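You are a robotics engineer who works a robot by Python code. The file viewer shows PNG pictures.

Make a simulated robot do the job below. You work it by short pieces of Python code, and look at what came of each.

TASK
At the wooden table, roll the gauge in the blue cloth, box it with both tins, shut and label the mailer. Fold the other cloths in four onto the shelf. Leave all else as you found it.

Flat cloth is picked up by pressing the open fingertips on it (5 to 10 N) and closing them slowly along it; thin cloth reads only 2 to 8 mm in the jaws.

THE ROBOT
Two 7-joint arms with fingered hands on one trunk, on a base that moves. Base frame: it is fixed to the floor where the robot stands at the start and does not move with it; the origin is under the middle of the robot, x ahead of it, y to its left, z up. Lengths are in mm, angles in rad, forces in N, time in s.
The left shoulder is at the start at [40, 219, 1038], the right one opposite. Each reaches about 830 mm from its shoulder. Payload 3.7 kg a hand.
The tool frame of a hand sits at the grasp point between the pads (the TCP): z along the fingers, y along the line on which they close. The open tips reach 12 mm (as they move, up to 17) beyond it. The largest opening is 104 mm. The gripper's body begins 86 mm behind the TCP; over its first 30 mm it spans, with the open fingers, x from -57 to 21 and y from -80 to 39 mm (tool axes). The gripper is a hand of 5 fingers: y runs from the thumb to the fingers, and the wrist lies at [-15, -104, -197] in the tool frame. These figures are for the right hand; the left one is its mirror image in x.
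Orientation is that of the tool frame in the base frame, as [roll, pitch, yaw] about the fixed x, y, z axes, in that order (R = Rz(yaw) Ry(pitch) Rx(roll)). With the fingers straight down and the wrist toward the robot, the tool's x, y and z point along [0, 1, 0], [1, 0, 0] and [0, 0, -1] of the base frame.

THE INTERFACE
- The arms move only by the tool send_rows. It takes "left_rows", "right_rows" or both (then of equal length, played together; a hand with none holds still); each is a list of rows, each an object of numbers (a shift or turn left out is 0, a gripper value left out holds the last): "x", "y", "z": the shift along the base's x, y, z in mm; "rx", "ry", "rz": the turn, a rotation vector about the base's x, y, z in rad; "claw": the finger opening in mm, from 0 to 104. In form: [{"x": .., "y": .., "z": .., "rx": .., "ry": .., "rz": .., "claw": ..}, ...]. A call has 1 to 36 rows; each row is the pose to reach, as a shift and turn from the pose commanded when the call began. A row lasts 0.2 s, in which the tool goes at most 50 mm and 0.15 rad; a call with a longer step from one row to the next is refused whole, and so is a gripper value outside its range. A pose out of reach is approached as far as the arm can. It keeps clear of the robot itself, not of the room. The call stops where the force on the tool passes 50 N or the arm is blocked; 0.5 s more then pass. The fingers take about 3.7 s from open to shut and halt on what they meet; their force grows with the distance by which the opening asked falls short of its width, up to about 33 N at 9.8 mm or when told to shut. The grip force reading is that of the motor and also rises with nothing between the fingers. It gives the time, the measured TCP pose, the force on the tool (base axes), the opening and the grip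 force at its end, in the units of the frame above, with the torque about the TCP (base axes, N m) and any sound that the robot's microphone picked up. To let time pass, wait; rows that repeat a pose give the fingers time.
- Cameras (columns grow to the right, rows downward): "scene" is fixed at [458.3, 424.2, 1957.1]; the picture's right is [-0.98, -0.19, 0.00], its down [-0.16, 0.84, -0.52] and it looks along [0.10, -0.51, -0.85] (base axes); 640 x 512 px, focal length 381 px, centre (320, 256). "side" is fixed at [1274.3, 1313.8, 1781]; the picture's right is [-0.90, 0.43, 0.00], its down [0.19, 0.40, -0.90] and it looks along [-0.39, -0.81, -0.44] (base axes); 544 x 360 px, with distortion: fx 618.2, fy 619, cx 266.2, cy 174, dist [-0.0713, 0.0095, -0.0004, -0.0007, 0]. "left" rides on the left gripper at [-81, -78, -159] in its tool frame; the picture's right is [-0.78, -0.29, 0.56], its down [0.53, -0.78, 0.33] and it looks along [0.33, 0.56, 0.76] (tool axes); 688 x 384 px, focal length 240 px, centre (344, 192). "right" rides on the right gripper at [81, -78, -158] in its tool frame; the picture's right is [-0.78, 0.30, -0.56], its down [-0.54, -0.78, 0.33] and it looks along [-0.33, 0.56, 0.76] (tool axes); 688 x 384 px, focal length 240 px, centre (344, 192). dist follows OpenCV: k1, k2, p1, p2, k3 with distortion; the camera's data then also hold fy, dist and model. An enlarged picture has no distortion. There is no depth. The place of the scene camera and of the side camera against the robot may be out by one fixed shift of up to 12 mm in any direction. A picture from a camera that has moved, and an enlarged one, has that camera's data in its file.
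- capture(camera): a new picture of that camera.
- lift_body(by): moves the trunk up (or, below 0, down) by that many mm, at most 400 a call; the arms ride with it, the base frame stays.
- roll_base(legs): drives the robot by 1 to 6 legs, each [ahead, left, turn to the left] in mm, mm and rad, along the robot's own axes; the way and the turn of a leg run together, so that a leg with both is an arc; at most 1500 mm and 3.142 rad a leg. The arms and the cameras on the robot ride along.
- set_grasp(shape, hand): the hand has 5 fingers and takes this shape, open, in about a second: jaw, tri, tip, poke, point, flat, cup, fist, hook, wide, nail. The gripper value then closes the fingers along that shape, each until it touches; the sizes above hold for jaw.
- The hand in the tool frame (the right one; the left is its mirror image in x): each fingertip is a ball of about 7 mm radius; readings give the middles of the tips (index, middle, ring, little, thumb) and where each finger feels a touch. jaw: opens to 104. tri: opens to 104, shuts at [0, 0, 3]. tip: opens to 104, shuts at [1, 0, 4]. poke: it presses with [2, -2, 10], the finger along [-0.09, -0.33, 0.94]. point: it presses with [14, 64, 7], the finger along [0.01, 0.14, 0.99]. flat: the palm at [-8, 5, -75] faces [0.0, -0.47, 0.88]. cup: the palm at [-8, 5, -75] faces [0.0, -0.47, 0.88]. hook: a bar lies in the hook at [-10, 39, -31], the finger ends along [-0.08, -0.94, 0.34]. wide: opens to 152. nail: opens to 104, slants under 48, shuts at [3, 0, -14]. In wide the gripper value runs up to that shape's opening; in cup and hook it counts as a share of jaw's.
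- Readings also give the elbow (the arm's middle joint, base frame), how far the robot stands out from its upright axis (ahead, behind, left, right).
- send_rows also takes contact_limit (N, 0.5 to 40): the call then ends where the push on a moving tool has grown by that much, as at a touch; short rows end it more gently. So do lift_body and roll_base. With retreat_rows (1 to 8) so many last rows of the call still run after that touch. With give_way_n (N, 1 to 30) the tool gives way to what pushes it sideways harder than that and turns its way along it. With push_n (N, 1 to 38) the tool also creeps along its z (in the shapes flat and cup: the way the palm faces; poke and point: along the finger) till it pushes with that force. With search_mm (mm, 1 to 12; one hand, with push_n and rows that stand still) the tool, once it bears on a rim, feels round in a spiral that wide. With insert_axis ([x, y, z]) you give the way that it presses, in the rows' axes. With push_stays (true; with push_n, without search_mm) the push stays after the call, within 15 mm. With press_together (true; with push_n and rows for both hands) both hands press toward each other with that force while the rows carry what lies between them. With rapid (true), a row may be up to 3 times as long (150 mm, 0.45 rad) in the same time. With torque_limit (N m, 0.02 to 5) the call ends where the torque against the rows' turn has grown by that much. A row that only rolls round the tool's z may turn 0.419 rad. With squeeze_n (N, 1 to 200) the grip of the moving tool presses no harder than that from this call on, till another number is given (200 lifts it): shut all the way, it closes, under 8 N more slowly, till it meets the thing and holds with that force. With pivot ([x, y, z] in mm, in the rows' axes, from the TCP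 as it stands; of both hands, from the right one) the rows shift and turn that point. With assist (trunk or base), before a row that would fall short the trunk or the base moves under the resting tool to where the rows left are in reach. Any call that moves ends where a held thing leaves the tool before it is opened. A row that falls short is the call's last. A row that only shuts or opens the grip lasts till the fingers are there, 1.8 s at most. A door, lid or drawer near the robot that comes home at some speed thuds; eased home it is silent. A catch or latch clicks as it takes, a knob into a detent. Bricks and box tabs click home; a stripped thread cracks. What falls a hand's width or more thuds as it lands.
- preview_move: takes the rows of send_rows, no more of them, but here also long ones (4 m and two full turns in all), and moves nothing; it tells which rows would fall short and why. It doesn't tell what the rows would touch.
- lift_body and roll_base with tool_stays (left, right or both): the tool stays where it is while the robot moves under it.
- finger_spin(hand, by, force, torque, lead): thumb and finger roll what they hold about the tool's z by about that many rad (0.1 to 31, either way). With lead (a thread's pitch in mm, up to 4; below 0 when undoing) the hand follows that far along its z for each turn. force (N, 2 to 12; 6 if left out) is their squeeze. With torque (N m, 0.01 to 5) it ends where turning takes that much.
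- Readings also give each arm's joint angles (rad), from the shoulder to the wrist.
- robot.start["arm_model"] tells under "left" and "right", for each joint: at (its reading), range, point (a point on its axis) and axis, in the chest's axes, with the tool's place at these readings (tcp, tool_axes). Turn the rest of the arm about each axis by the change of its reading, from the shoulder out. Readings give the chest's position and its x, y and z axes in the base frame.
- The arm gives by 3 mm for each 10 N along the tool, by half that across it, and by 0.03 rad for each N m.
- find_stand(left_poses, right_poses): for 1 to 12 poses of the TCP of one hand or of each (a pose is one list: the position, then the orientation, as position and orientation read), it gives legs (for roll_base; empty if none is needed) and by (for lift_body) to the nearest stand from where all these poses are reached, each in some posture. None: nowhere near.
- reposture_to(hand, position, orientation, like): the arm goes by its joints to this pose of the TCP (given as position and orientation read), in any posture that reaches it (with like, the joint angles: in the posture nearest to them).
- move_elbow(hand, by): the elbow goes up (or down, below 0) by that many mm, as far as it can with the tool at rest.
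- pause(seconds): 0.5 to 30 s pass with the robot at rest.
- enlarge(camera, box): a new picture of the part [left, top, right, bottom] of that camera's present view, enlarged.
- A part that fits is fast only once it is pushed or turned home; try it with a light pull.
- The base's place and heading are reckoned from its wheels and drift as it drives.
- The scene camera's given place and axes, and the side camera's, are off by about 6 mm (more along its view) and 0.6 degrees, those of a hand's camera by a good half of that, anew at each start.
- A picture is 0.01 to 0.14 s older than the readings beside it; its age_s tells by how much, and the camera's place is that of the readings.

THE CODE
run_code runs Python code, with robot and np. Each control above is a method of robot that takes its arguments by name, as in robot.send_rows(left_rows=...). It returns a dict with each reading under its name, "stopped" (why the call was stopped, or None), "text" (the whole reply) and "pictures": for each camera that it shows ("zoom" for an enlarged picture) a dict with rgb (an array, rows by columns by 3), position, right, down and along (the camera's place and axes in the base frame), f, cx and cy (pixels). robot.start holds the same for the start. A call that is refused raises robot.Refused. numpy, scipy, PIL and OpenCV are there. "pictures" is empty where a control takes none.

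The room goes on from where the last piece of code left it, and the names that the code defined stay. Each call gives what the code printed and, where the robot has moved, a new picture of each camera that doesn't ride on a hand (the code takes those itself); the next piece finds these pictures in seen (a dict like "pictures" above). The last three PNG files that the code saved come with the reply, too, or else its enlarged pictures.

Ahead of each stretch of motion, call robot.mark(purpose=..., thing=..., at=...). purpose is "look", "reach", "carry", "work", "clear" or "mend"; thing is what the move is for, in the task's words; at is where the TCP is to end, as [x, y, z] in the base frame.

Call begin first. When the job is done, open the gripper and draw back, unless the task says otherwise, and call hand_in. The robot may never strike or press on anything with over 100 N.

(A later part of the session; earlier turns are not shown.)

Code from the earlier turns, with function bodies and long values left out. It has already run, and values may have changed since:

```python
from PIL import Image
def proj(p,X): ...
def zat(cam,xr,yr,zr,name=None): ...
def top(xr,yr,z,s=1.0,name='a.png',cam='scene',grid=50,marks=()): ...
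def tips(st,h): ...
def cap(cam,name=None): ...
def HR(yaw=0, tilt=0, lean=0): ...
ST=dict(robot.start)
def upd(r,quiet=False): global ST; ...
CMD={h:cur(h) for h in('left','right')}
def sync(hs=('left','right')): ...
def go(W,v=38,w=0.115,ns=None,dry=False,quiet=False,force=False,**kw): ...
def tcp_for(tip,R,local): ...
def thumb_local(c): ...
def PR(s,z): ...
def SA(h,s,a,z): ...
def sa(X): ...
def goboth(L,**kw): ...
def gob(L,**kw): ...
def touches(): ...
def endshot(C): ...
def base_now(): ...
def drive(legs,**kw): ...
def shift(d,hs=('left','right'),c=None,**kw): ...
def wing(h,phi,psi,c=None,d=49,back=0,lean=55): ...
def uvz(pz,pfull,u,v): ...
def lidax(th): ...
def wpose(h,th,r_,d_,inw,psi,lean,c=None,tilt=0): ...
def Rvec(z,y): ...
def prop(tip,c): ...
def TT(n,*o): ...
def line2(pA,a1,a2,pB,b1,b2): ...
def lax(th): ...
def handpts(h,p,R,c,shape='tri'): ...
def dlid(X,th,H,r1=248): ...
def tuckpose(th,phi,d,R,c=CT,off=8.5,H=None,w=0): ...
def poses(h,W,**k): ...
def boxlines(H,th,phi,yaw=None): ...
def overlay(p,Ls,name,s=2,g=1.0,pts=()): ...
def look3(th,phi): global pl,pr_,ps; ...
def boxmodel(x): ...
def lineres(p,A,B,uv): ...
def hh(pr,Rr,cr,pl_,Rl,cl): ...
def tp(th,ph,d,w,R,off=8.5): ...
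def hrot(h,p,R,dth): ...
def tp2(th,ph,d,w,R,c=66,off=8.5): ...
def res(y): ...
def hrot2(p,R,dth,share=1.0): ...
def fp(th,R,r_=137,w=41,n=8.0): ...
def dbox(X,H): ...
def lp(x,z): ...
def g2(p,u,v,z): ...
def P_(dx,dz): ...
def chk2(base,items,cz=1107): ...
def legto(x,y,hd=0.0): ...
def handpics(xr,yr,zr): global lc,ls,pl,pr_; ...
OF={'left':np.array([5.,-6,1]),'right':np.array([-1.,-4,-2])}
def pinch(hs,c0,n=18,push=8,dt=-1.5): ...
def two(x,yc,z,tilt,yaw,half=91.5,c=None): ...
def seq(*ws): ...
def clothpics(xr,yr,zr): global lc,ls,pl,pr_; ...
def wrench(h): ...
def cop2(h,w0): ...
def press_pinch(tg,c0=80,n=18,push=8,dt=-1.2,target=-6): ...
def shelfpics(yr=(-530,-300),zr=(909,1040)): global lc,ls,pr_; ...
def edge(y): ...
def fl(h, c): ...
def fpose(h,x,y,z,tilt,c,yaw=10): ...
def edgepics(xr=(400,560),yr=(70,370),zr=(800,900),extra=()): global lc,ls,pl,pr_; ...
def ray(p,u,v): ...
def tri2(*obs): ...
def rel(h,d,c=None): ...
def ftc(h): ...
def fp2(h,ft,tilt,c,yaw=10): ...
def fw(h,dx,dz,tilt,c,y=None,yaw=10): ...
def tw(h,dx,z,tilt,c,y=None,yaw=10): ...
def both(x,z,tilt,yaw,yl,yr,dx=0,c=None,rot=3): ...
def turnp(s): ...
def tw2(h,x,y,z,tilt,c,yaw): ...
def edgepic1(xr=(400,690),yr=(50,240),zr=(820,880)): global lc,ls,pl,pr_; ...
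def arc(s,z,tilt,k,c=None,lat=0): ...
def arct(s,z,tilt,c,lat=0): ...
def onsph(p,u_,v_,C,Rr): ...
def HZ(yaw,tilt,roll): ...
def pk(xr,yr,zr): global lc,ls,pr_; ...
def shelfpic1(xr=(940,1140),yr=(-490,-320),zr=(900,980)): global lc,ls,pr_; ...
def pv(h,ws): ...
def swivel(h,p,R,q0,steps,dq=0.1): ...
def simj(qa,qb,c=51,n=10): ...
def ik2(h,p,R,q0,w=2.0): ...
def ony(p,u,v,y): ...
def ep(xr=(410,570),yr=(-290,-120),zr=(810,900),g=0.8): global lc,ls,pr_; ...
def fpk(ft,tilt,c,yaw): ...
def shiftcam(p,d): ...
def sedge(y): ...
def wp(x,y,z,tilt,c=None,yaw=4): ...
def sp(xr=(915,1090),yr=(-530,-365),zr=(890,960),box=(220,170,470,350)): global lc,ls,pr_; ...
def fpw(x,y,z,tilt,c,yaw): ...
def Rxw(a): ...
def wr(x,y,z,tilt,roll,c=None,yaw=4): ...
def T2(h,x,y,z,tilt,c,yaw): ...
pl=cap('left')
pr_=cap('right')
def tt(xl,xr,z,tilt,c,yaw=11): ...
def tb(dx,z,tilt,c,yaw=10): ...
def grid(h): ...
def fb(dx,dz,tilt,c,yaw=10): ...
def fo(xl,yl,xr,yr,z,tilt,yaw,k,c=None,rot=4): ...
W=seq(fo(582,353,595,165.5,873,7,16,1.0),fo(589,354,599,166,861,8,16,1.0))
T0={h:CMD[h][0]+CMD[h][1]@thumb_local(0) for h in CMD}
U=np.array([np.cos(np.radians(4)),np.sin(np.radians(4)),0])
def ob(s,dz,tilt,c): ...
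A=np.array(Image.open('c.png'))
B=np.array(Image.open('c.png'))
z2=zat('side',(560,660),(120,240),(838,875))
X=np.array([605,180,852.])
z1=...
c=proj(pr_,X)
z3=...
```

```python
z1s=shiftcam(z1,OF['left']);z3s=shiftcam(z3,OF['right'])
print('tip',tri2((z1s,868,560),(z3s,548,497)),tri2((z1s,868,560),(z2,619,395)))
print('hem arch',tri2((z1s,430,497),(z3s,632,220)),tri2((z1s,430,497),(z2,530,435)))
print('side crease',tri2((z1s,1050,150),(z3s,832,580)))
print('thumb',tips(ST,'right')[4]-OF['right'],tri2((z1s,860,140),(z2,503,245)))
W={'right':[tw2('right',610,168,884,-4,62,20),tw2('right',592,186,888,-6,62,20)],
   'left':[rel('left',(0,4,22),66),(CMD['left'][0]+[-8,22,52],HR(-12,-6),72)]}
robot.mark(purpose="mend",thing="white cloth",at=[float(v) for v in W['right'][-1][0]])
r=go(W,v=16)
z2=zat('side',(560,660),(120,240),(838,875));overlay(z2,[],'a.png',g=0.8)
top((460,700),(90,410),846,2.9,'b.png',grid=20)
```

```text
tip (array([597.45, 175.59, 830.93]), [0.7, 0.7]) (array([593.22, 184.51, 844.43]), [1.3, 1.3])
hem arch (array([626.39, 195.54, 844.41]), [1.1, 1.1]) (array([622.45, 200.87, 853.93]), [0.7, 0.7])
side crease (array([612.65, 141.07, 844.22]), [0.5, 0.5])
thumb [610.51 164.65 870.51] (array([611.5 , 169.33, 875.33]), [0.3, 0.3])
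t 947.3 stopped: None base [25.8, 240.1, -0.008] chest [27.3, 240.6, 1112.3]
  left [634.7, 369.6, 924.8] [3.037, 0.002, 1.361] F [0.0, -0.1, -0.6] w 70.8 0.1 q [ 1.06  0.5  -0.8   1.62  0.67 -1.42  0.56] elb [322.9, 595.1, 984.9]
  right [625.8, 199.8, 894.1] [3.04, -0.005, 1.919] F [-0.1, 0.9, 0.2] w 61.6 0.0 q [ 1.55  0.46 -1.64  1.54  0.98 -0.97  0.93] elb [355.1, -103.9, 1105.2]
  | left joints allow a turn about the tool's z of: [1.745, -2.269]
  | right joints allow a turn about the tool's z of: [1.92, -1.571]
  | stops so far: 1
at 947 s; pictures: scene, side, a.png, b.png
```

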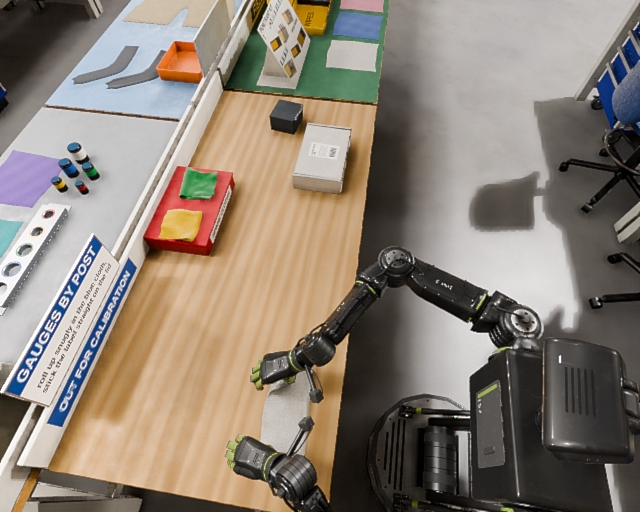

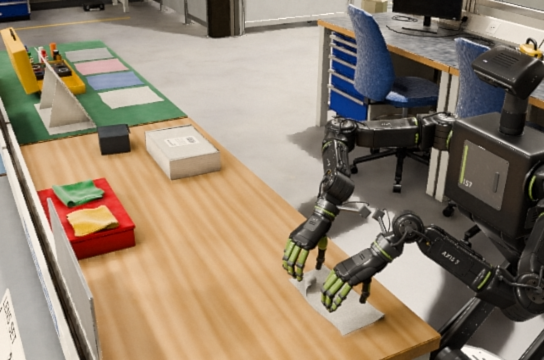

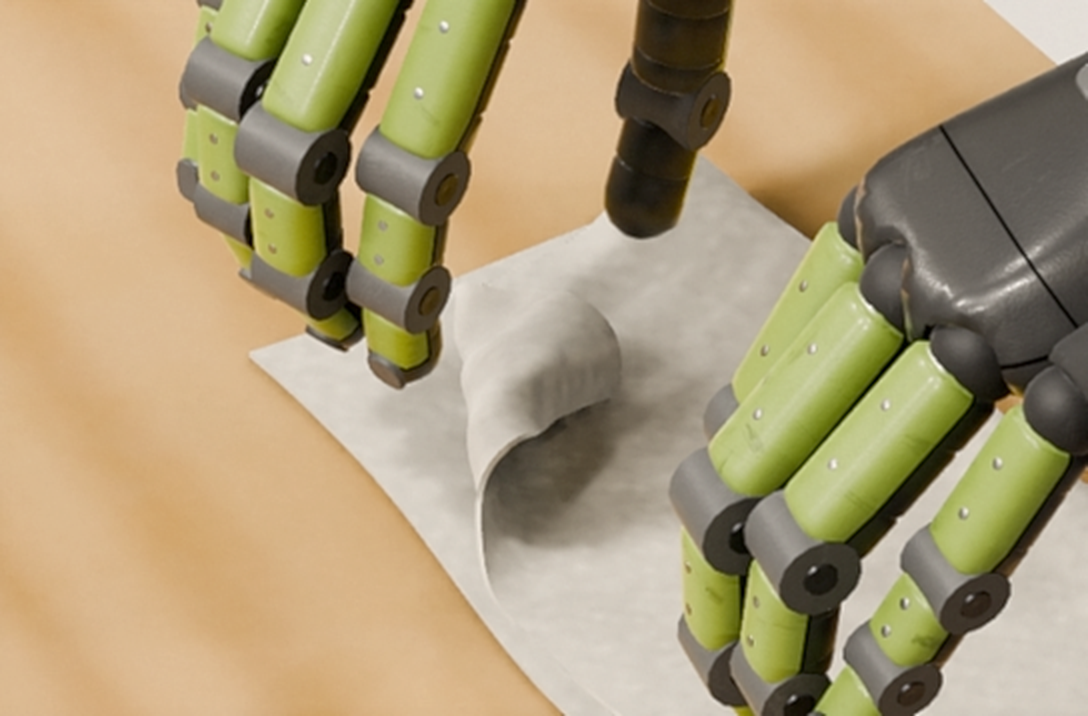

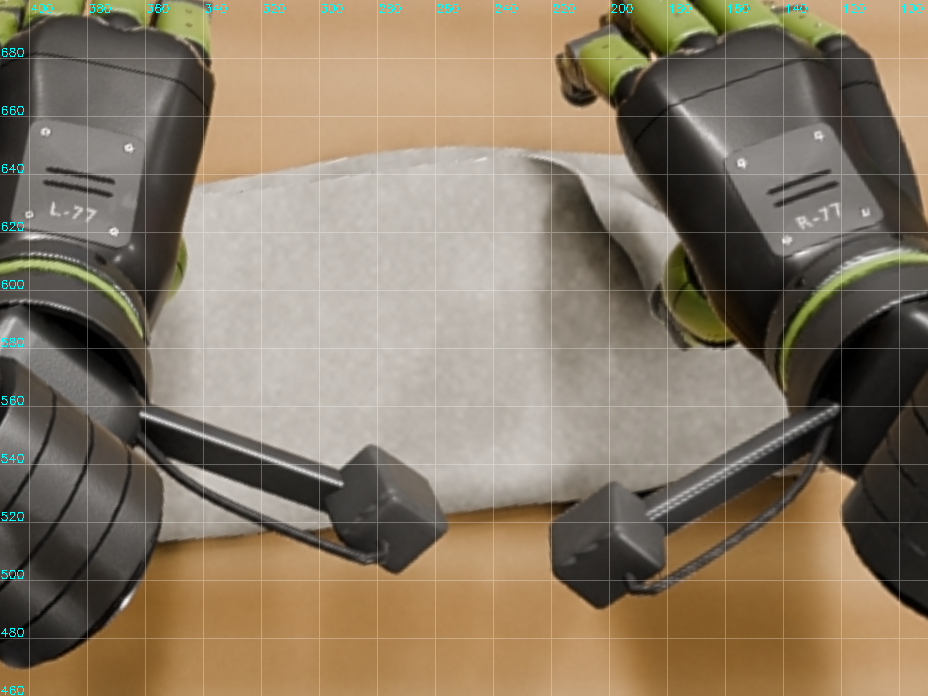

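```python
W={'right':[tw2('right',581,206,870,-7,62,20),tw2('right',584,205,854,-8,62,20),tw2('right',604,186,853.5,-8,62,20),tw2('right',628,163,857,-8,62,20),tw2('right',642,150,866,-8,62,20)]}
robot.mark(purpose="mend",thing="white cloth",at=[float(v) for v in W['right'][-1][0]])
r=go(W,v=[14,9,9,11,12])
z2=zat('side',(560,660),(120,240),(838,875));overlay(z2,[],'a.png',g=0.8)
top((460,700),(90,410),846,2.9,'b.png',grid=20)
pl=cap('left');overlay(pl,[],'c.png',g=0.9)
```

```text
t 951.5 stopped: None base [25.8, 240.1, -0.008] chest [27.6, 240.3, 1111.6]
  left [634.7, 369.8, 924.9] [3.037, 0.002, 1.361] F [0.0, -0.1, -0.7] w 70.8 0.0 q [ 1.07  0.5  -0.82  1.62  0.69 -1.41  0.57] elb [324.0, 598.0, 987.9]
  right [675.8, 164.6, 872.5] [3.002, 0.002, 1.918] F [-0.5, 0.6, 0.4] w 61.6 0.0 q [ 1.51  0.46 -1.66  1.34  1.02 -0.8   0.77] elb [354.0, -104.8, 1092.0]
  | right joints allow a turn about the tool's z of: [1.745, -1.222]
  | stops so far: 1
at 951 s; pictures: scene, side, a.png, b.png, c.png
```

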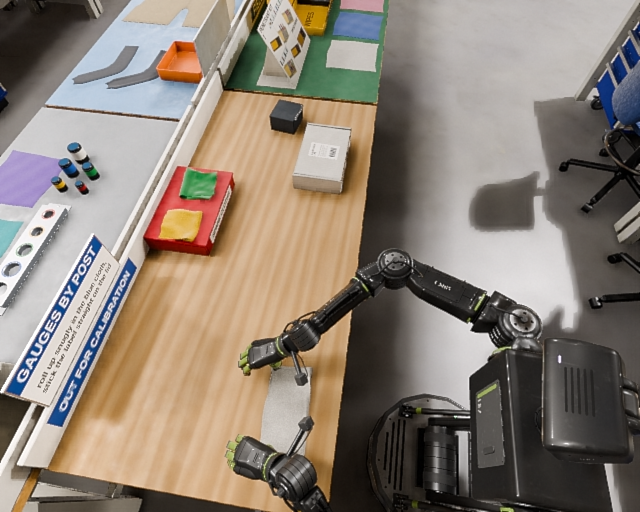

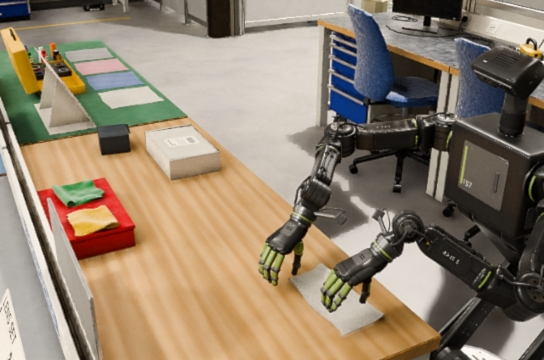

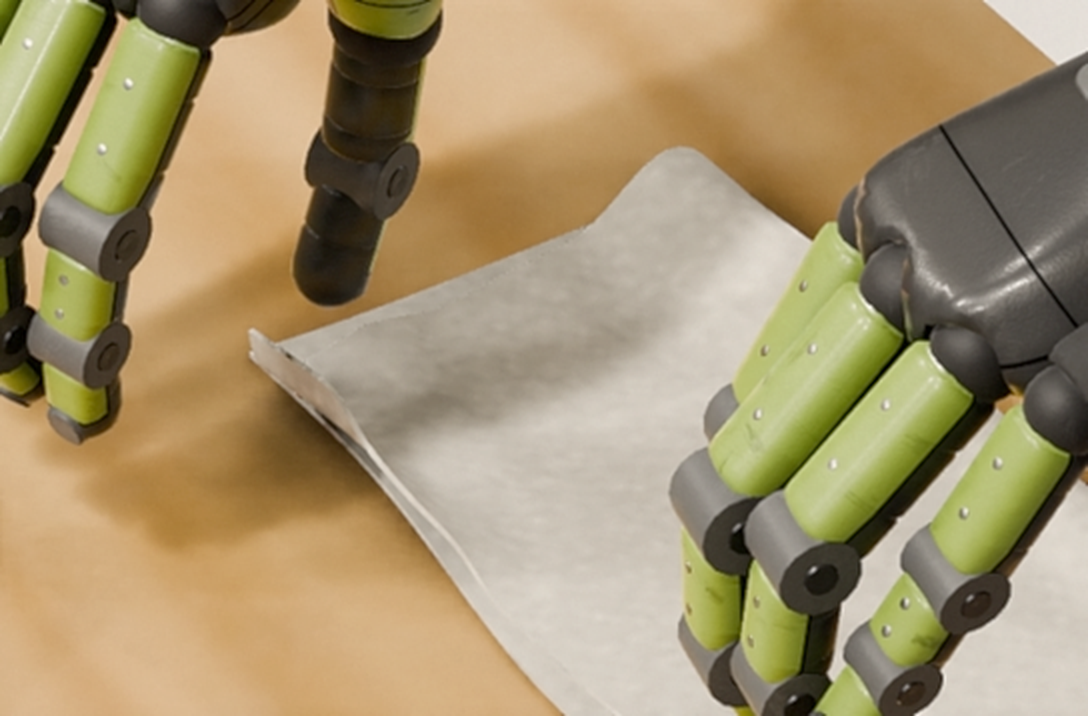

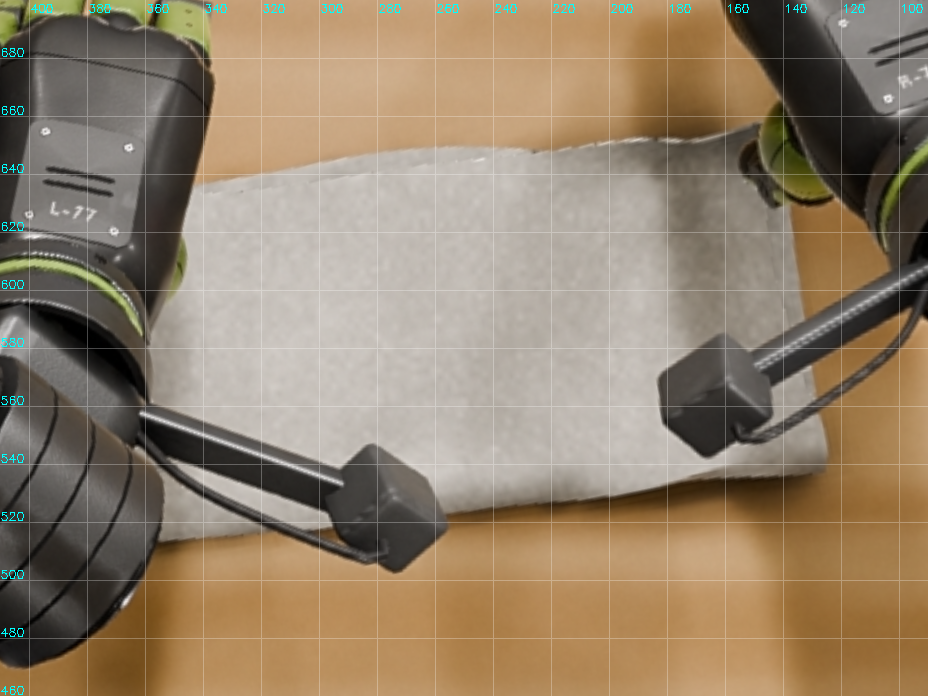

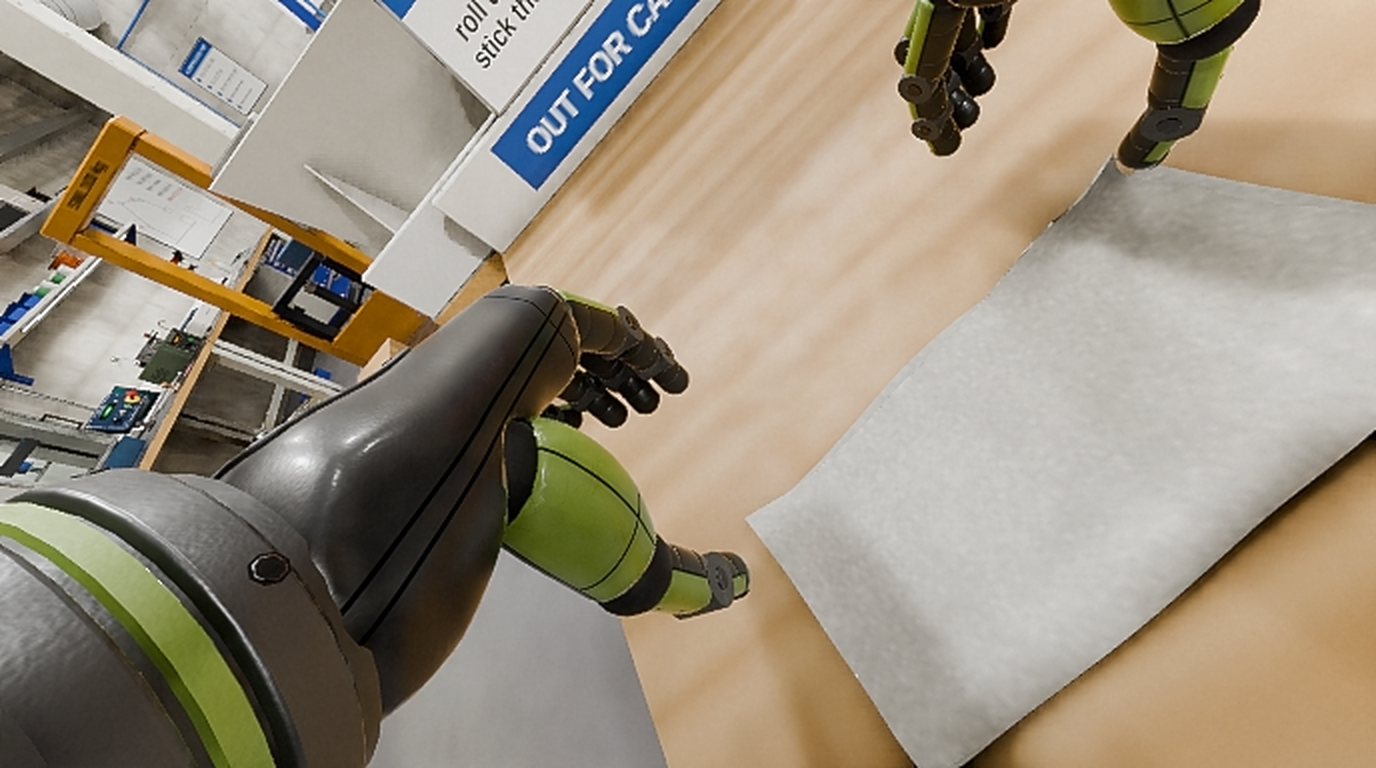

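```python
top((460,700),(90,410),844,2.9,'a.png',grid=20)
def vp(x,y,z,yaw,c=None,tilt=-1): return (np.array([x,y,z],float)+OF['right'],HR(yaw,tilt),c)
LP=(np.array([590,490,965.]),HR(-11,-20),80)
W={'right':[vp(665,185,895,32,74,-5),vp(612,232,892,62,92,-2),vp(586,250,872,80,104),vp(585,251,860,80,104)],
   'left':[(np.array([622,415,945.]),HR(-12,-11),74),(np.array([600,470,960.]),HR(-11,-17),78),LP,LP]}
go(W,v=[30,30,20,8],ns=[3,4,3,2],dry=True)
pv('right',[(w[0],w[1]) for w in W['right']]+[vp(575,235,854,50)[:2],vp(560,215,854,20)[:2],vp(545,195,854,-13)[:2]])
```

```text
rows 13 every row is in reach
every row is in reach
right fingertips at the last pose, as now bent (base frame): [[582.0, 194.0, 850.0], [578.0, 177.0, 850.0], [574.0, 161.0, 854.0], [572.0, 146.0, 866.0], [505.0, 205.0, 850.0]]
at 951 s; pictures: scene, side, a.png
```

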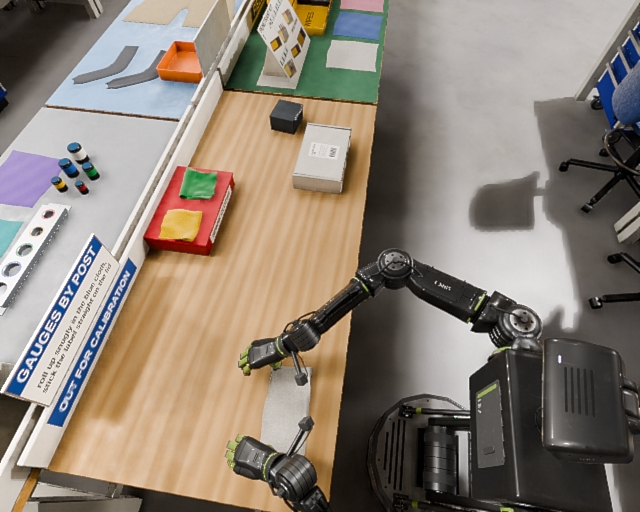

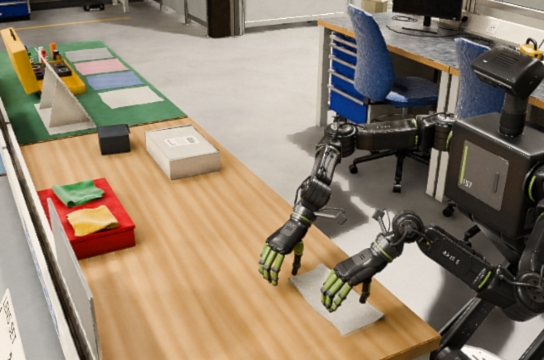

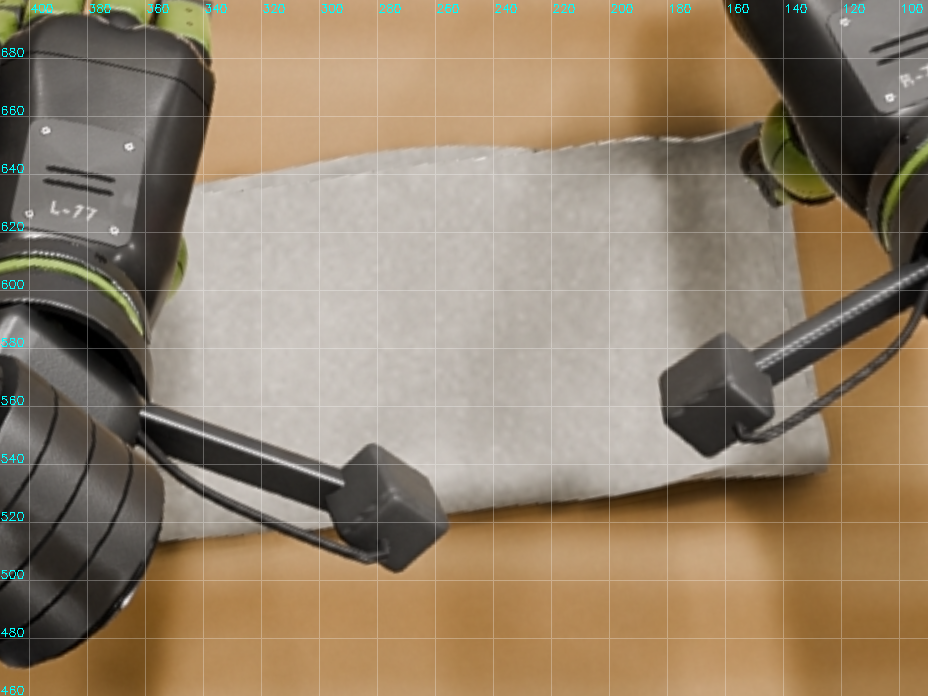

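```python
robot.mark(purpose="reach",thing="white cloth",at=[583,253,855])
r=go(W,v=[30,30,20,8],ns=[3,4,3,2],quiet=True)
r=upd(robot.send_rows(right_rows=[{'z':-2},{'z':-3},{'z':-3},{'z':-3},{'z':-3}],push_n=4));sync(['right'])
print(tips(ST,'right')-OF['right'])
ep((480,680),(110,400),(835,900))
top((440,720),(90,410),844,2.9,'a.png',grid=20)
```

```text
t 956.3 stopped: None base [25.8, 240.1, -0.008] chest [27.1, 241.7, 1111.9]
  left [590.5, 490.0, 965.0] [2.789, 0.002, 1.382] F [0.0, 0.0, -0.6] w 80.6 0.0 q [ 0.82  0.93 -0.58  1.98  0.76 -1.18  0.56] elb [225.0, 705.1, 989.0]
  right [583.1, 252.5, 848.6] [3.126, 0.0, 2.964] F [-0.6, 1.2, 0.2] w 101.9 0.1 q [ 1.38  0.31 -1.45  1.16  1.77 -1.   -0.68] elb [364.0, -60.0, 1055.0]
  | left_mean force: [-0.07, -0.01, -0.58]
  | right_mean force: [-0.61, 1.04, 0.28]
  | right joints allow a turn about the tool's z of: [2.967, -0.698]
  | stops so far: 1
[[589.84 308.02 847.  ]
 [606.31 306.39 846.62]
 [623.15 305.14 850.04]
 [637.47 298.29 870.28]
 [574.49 191.38 846.86]]
at 956 s; pictures: scene, side, b.png, c.png, a.png
```

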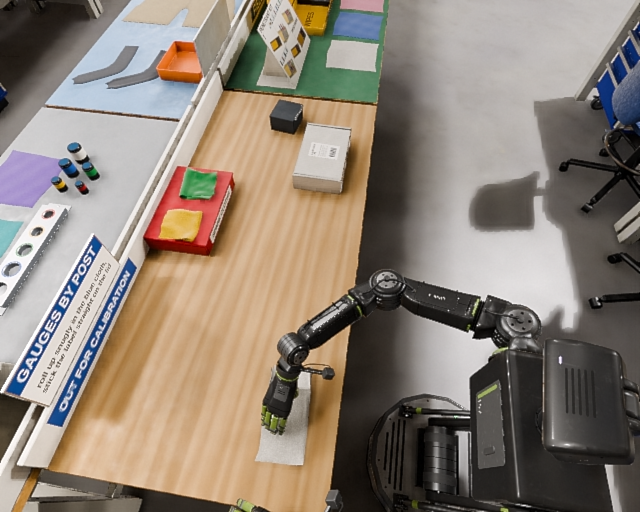

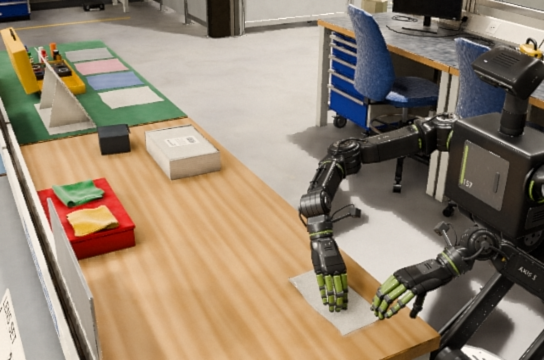

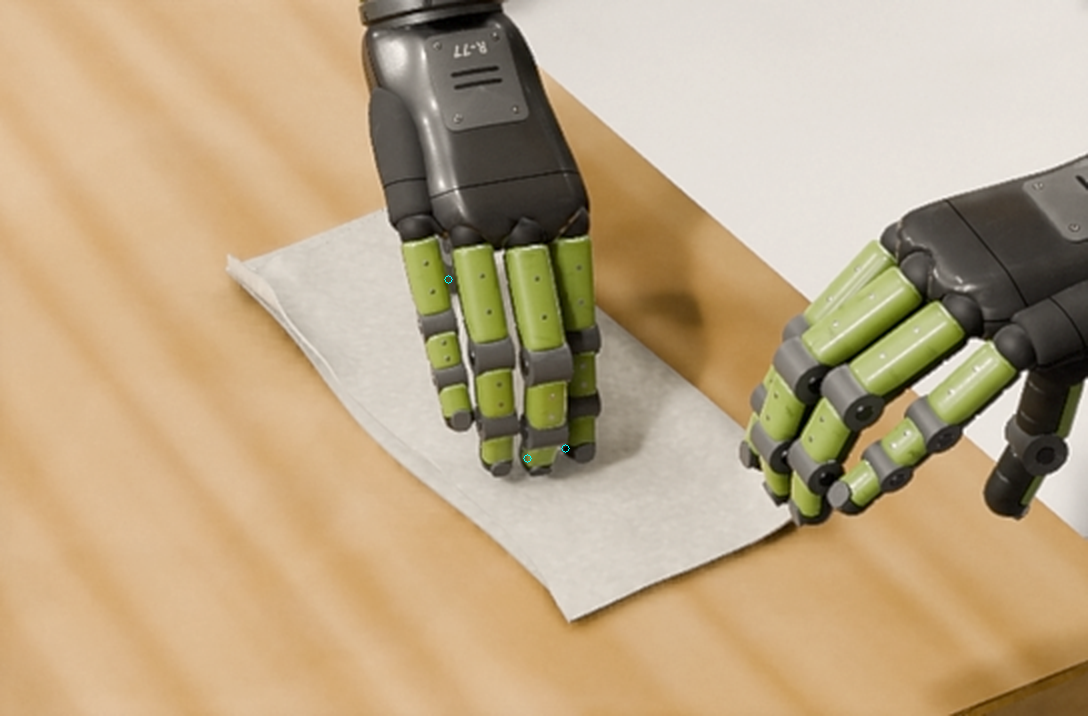

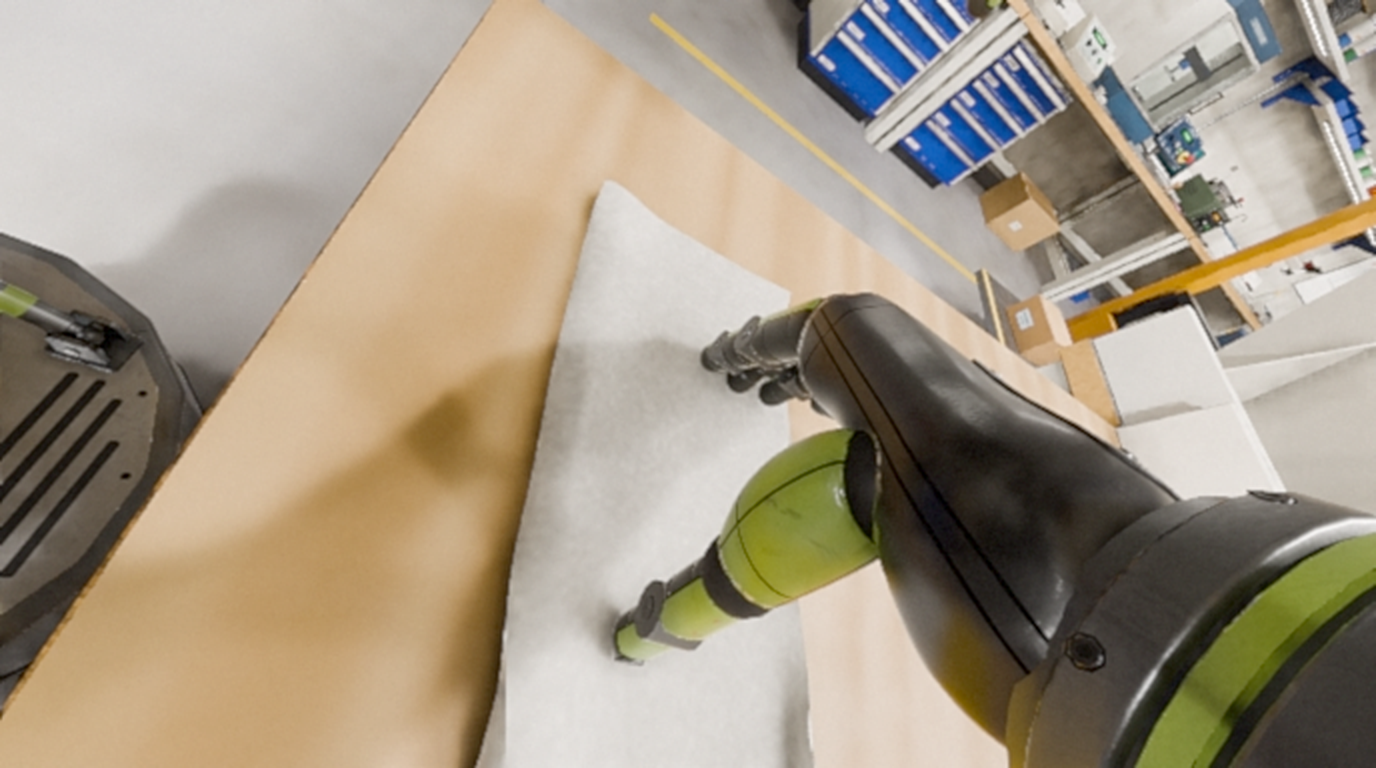

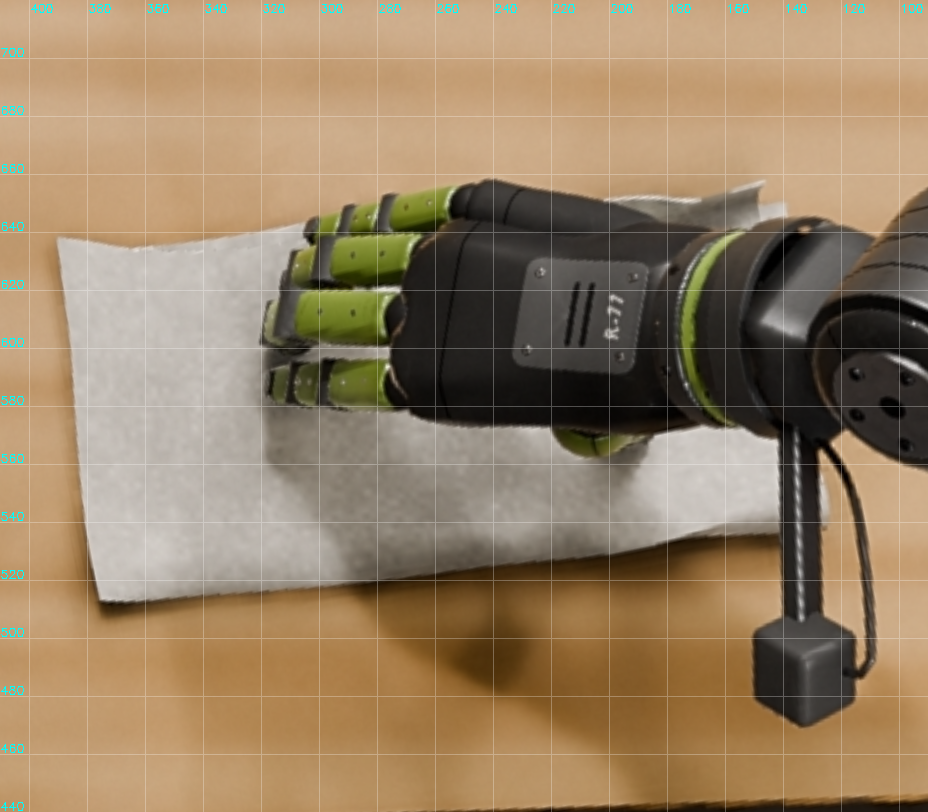

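```python
robot.mark(purpose="work",thing="white cloth",at=[583,253,846])
r=upd(robot.send_rows(right_rows=[{'z':-1},{'z':-1.5},{'z':-1.5},{'z':-1.5}],push_n=4));sync(['right'])
print(tips(ST,'right')-OF['right'])
```

```text
t 957.3 stopped: None base [25.8, 240.1, -0.008] chest [26.2, 241.5, 1111.9]
  left [590.1, 489.9, 965.1] [2.787, 0.002, 1.382] F [-0.1, 0.1, -0.7] w 80.6 0.1 q [ 0.82  0.93 -0.58  1.98  0.76 -1.18  0.56] elb [225.0, 705.1, 989.0]
  right [583.5, 252.5, 847.4] [3.124, 0.002, 2.964] F [-1.2, 1.1, 5.2] w 101.9 0.1 q [ 1.37  0.31 -1.45  1.15  1.77 -1.   -0.69] elb [363.9, -59.0, 1054.1]
  | left_mean force: [-0.07, 0.04, -0.58]
  | right_mean force: [-1.14, 1.14, 5.2]
  | right joints allow a turn about the tool's z of: [2.967, -0.698]
  | stops so far: 1
[[590.24 308.02 845.9 ]
 [606.71 306.39 845.56]
 [623.55 305.14 849.02]
 [637.82 298.25 869.28]
 [574.93 192.18 846.36]]
at 957 s; pictures: scene, side
```

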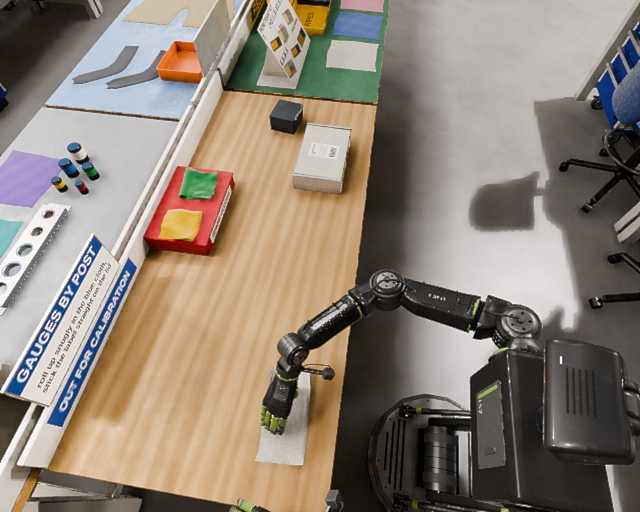

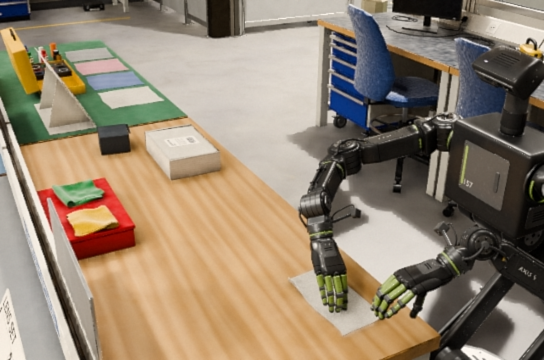

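```python
z0=CMD['right'][0][2]
def vq(x,y,dz,yaw): return (np.array([x,y,z0+dz],float),HR(yaw,-1),None)
W={'right':[vq(585,242,0,75),vq(590,200,0.5,40),vq(580,170,1,0),vq(560,165,1.5,-13)]}
robot.mark(purpose="work",thing="white cloth",at=[560,165,849])
r=go(W,v=9,w=0.075,push_n=4)
ep((400,700),(60,280),(835,900))
top((400,720),(0,320),844,2.9,'a.png',grid=20)
```

```text
t 962.7 stopped: None base [25.8, 240.1, -0.008] chest [26.2, 241.4, 1111.9]
  left [590.1, 489.9, 965.0] [2.789, 0.002, 1.382] F [0.0, 0.1, -0.6] w 80.6 0.1 q [ 0.82  0.93 -0.58  1.98  0.76 -1.18  0.56] elb [225.0, 705.1, 989.0]
  right [561.1, 165.3, 848.0] [3.119, -0.003, 1.344] F [1.0, 0.7, 5.1] w 91.8 0.0 q [ 1.37  0.45 -1.54  1.75  0.72 -1.52  1.55] elb [350.0, -101.9, 1055.0]
  | right joints allow a turn about the tool's z of: [2.094, -2.967]
  | stops so far: 1
at 964 s; pictures: scene, side, b.png, c.png, a.png
```

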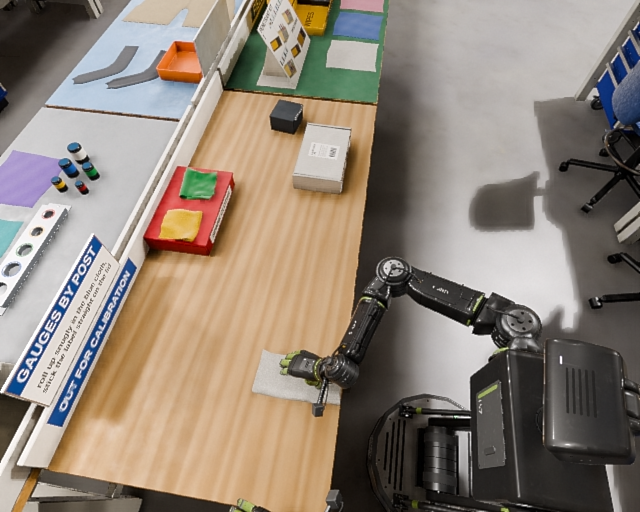

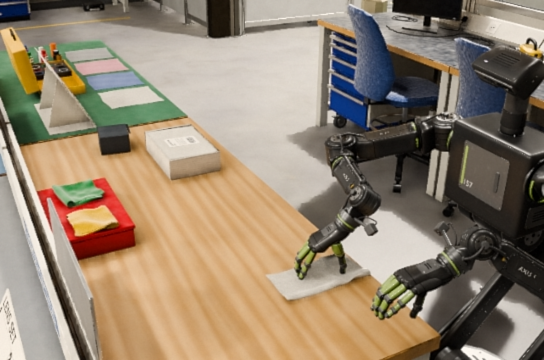

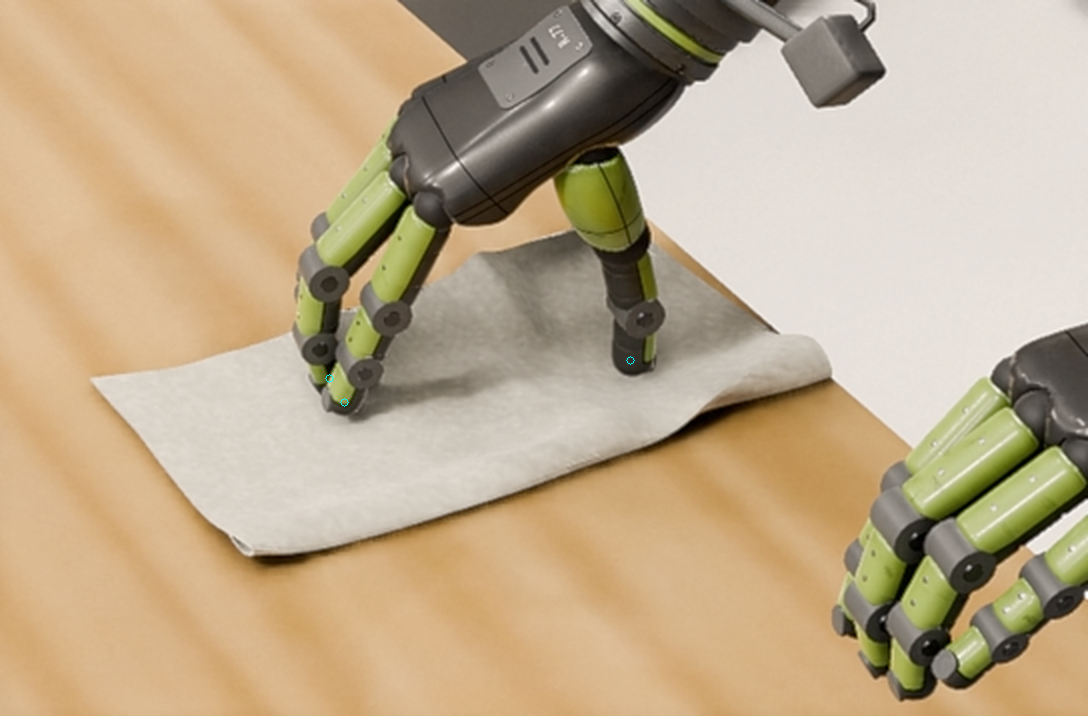

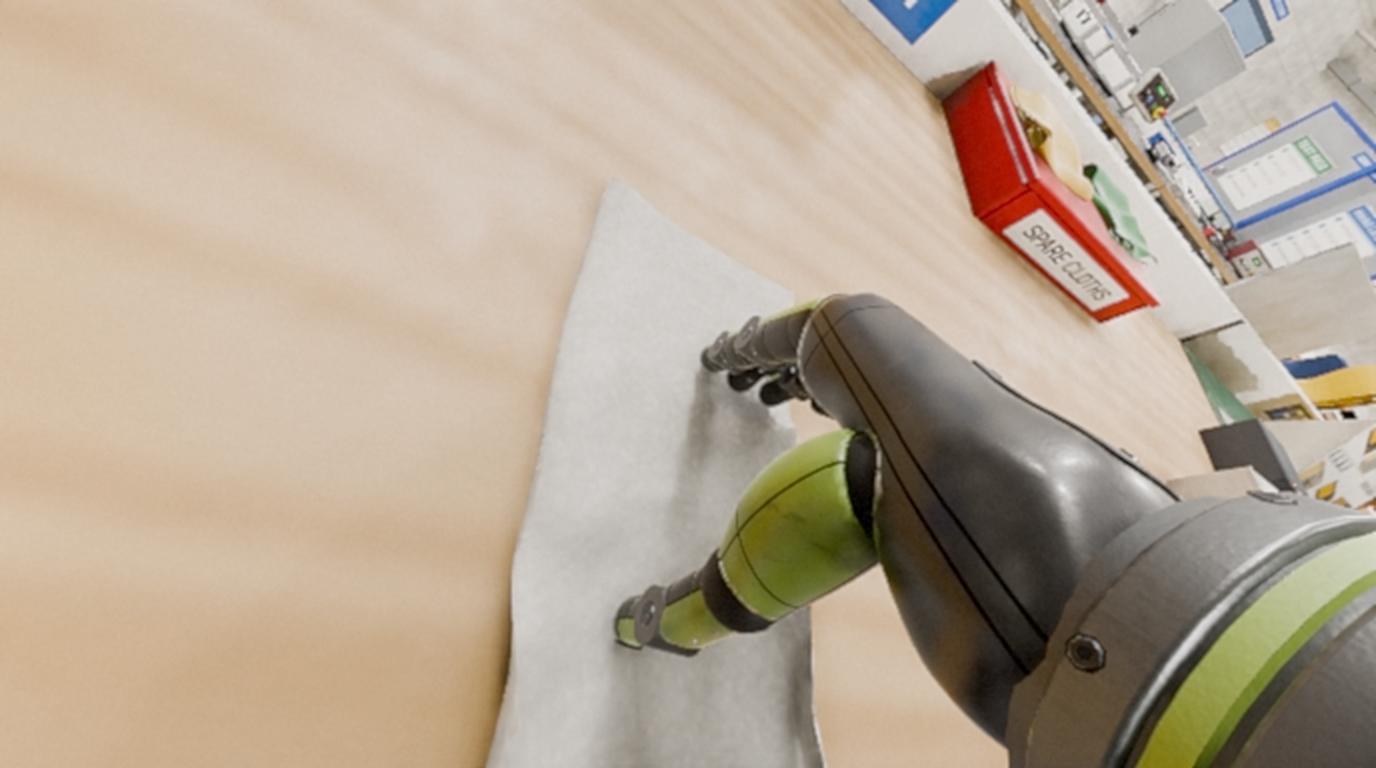

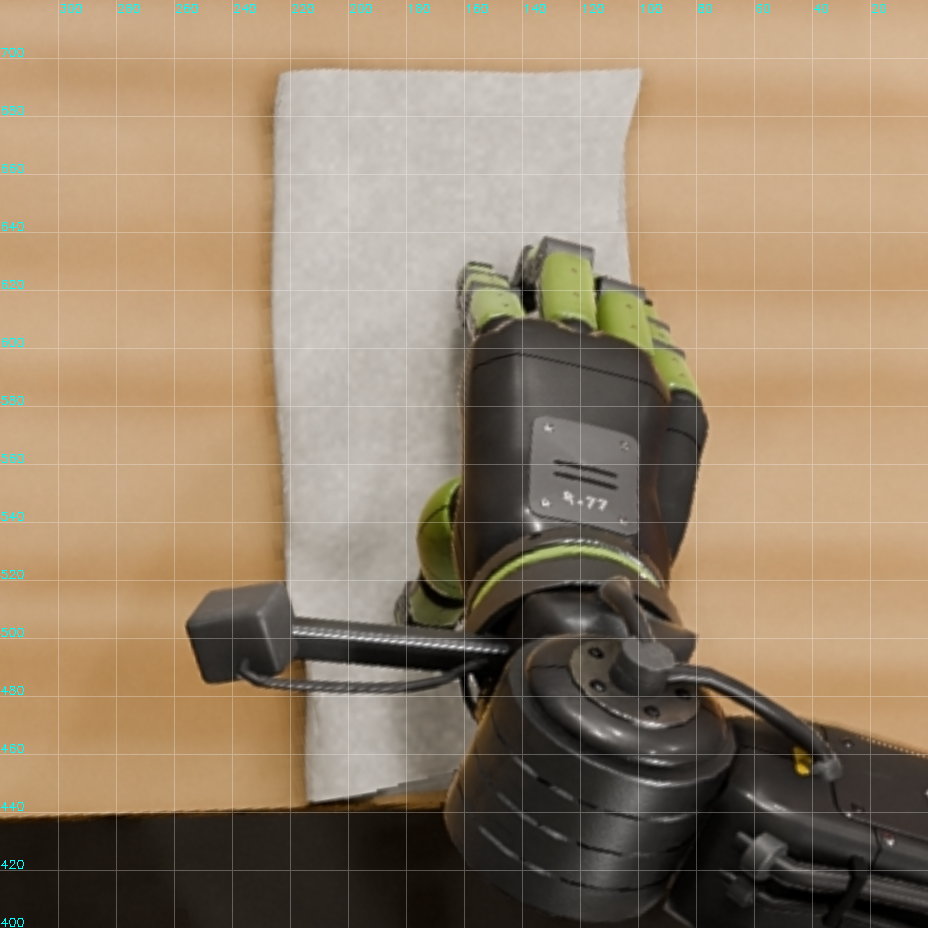

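```python
robot.mark(purpose="work",thing="white cloth",at=[530,165,848])
r=go({'right':[rel('right',(-31,0,0.3))]},v=8,push_n=4)
ep((400,700),(60,280),(825,900))
top((380,700),(0,320),844,2.9,'a.png',grid=20)
```

```text
t 965.3 stopped: None base [25.8, 240.1, -0.008] chest [26.3, 241.4, 1111.9]
  left [590.2, 490.0, 964.9] [2.789, 0.002, 1.382] F [-0.1, -0.1, -0.5] w 80.6 0.1 q [ 0.82  0.93 -0.58  1.98  0.76 -1.18  0.56] elb [225.0, 705.1, 989.0]
  right [529.8, 165.3, 848.1] [3.119, -0.003, 1.344] F [0.5, 1.2, 3.0] w 89.9 0.1 q [ 1.36  0.48 -1.54  1.88  0.7  -1.59  1.61] elb [345.0, -111.1, 1051.1]
  | right joints allow a turn about the tool's z of: [1.745, -4.014]
  | stops so far: 1
at 966 s; pictures: scene, side, b.png, c.png, a.png
```

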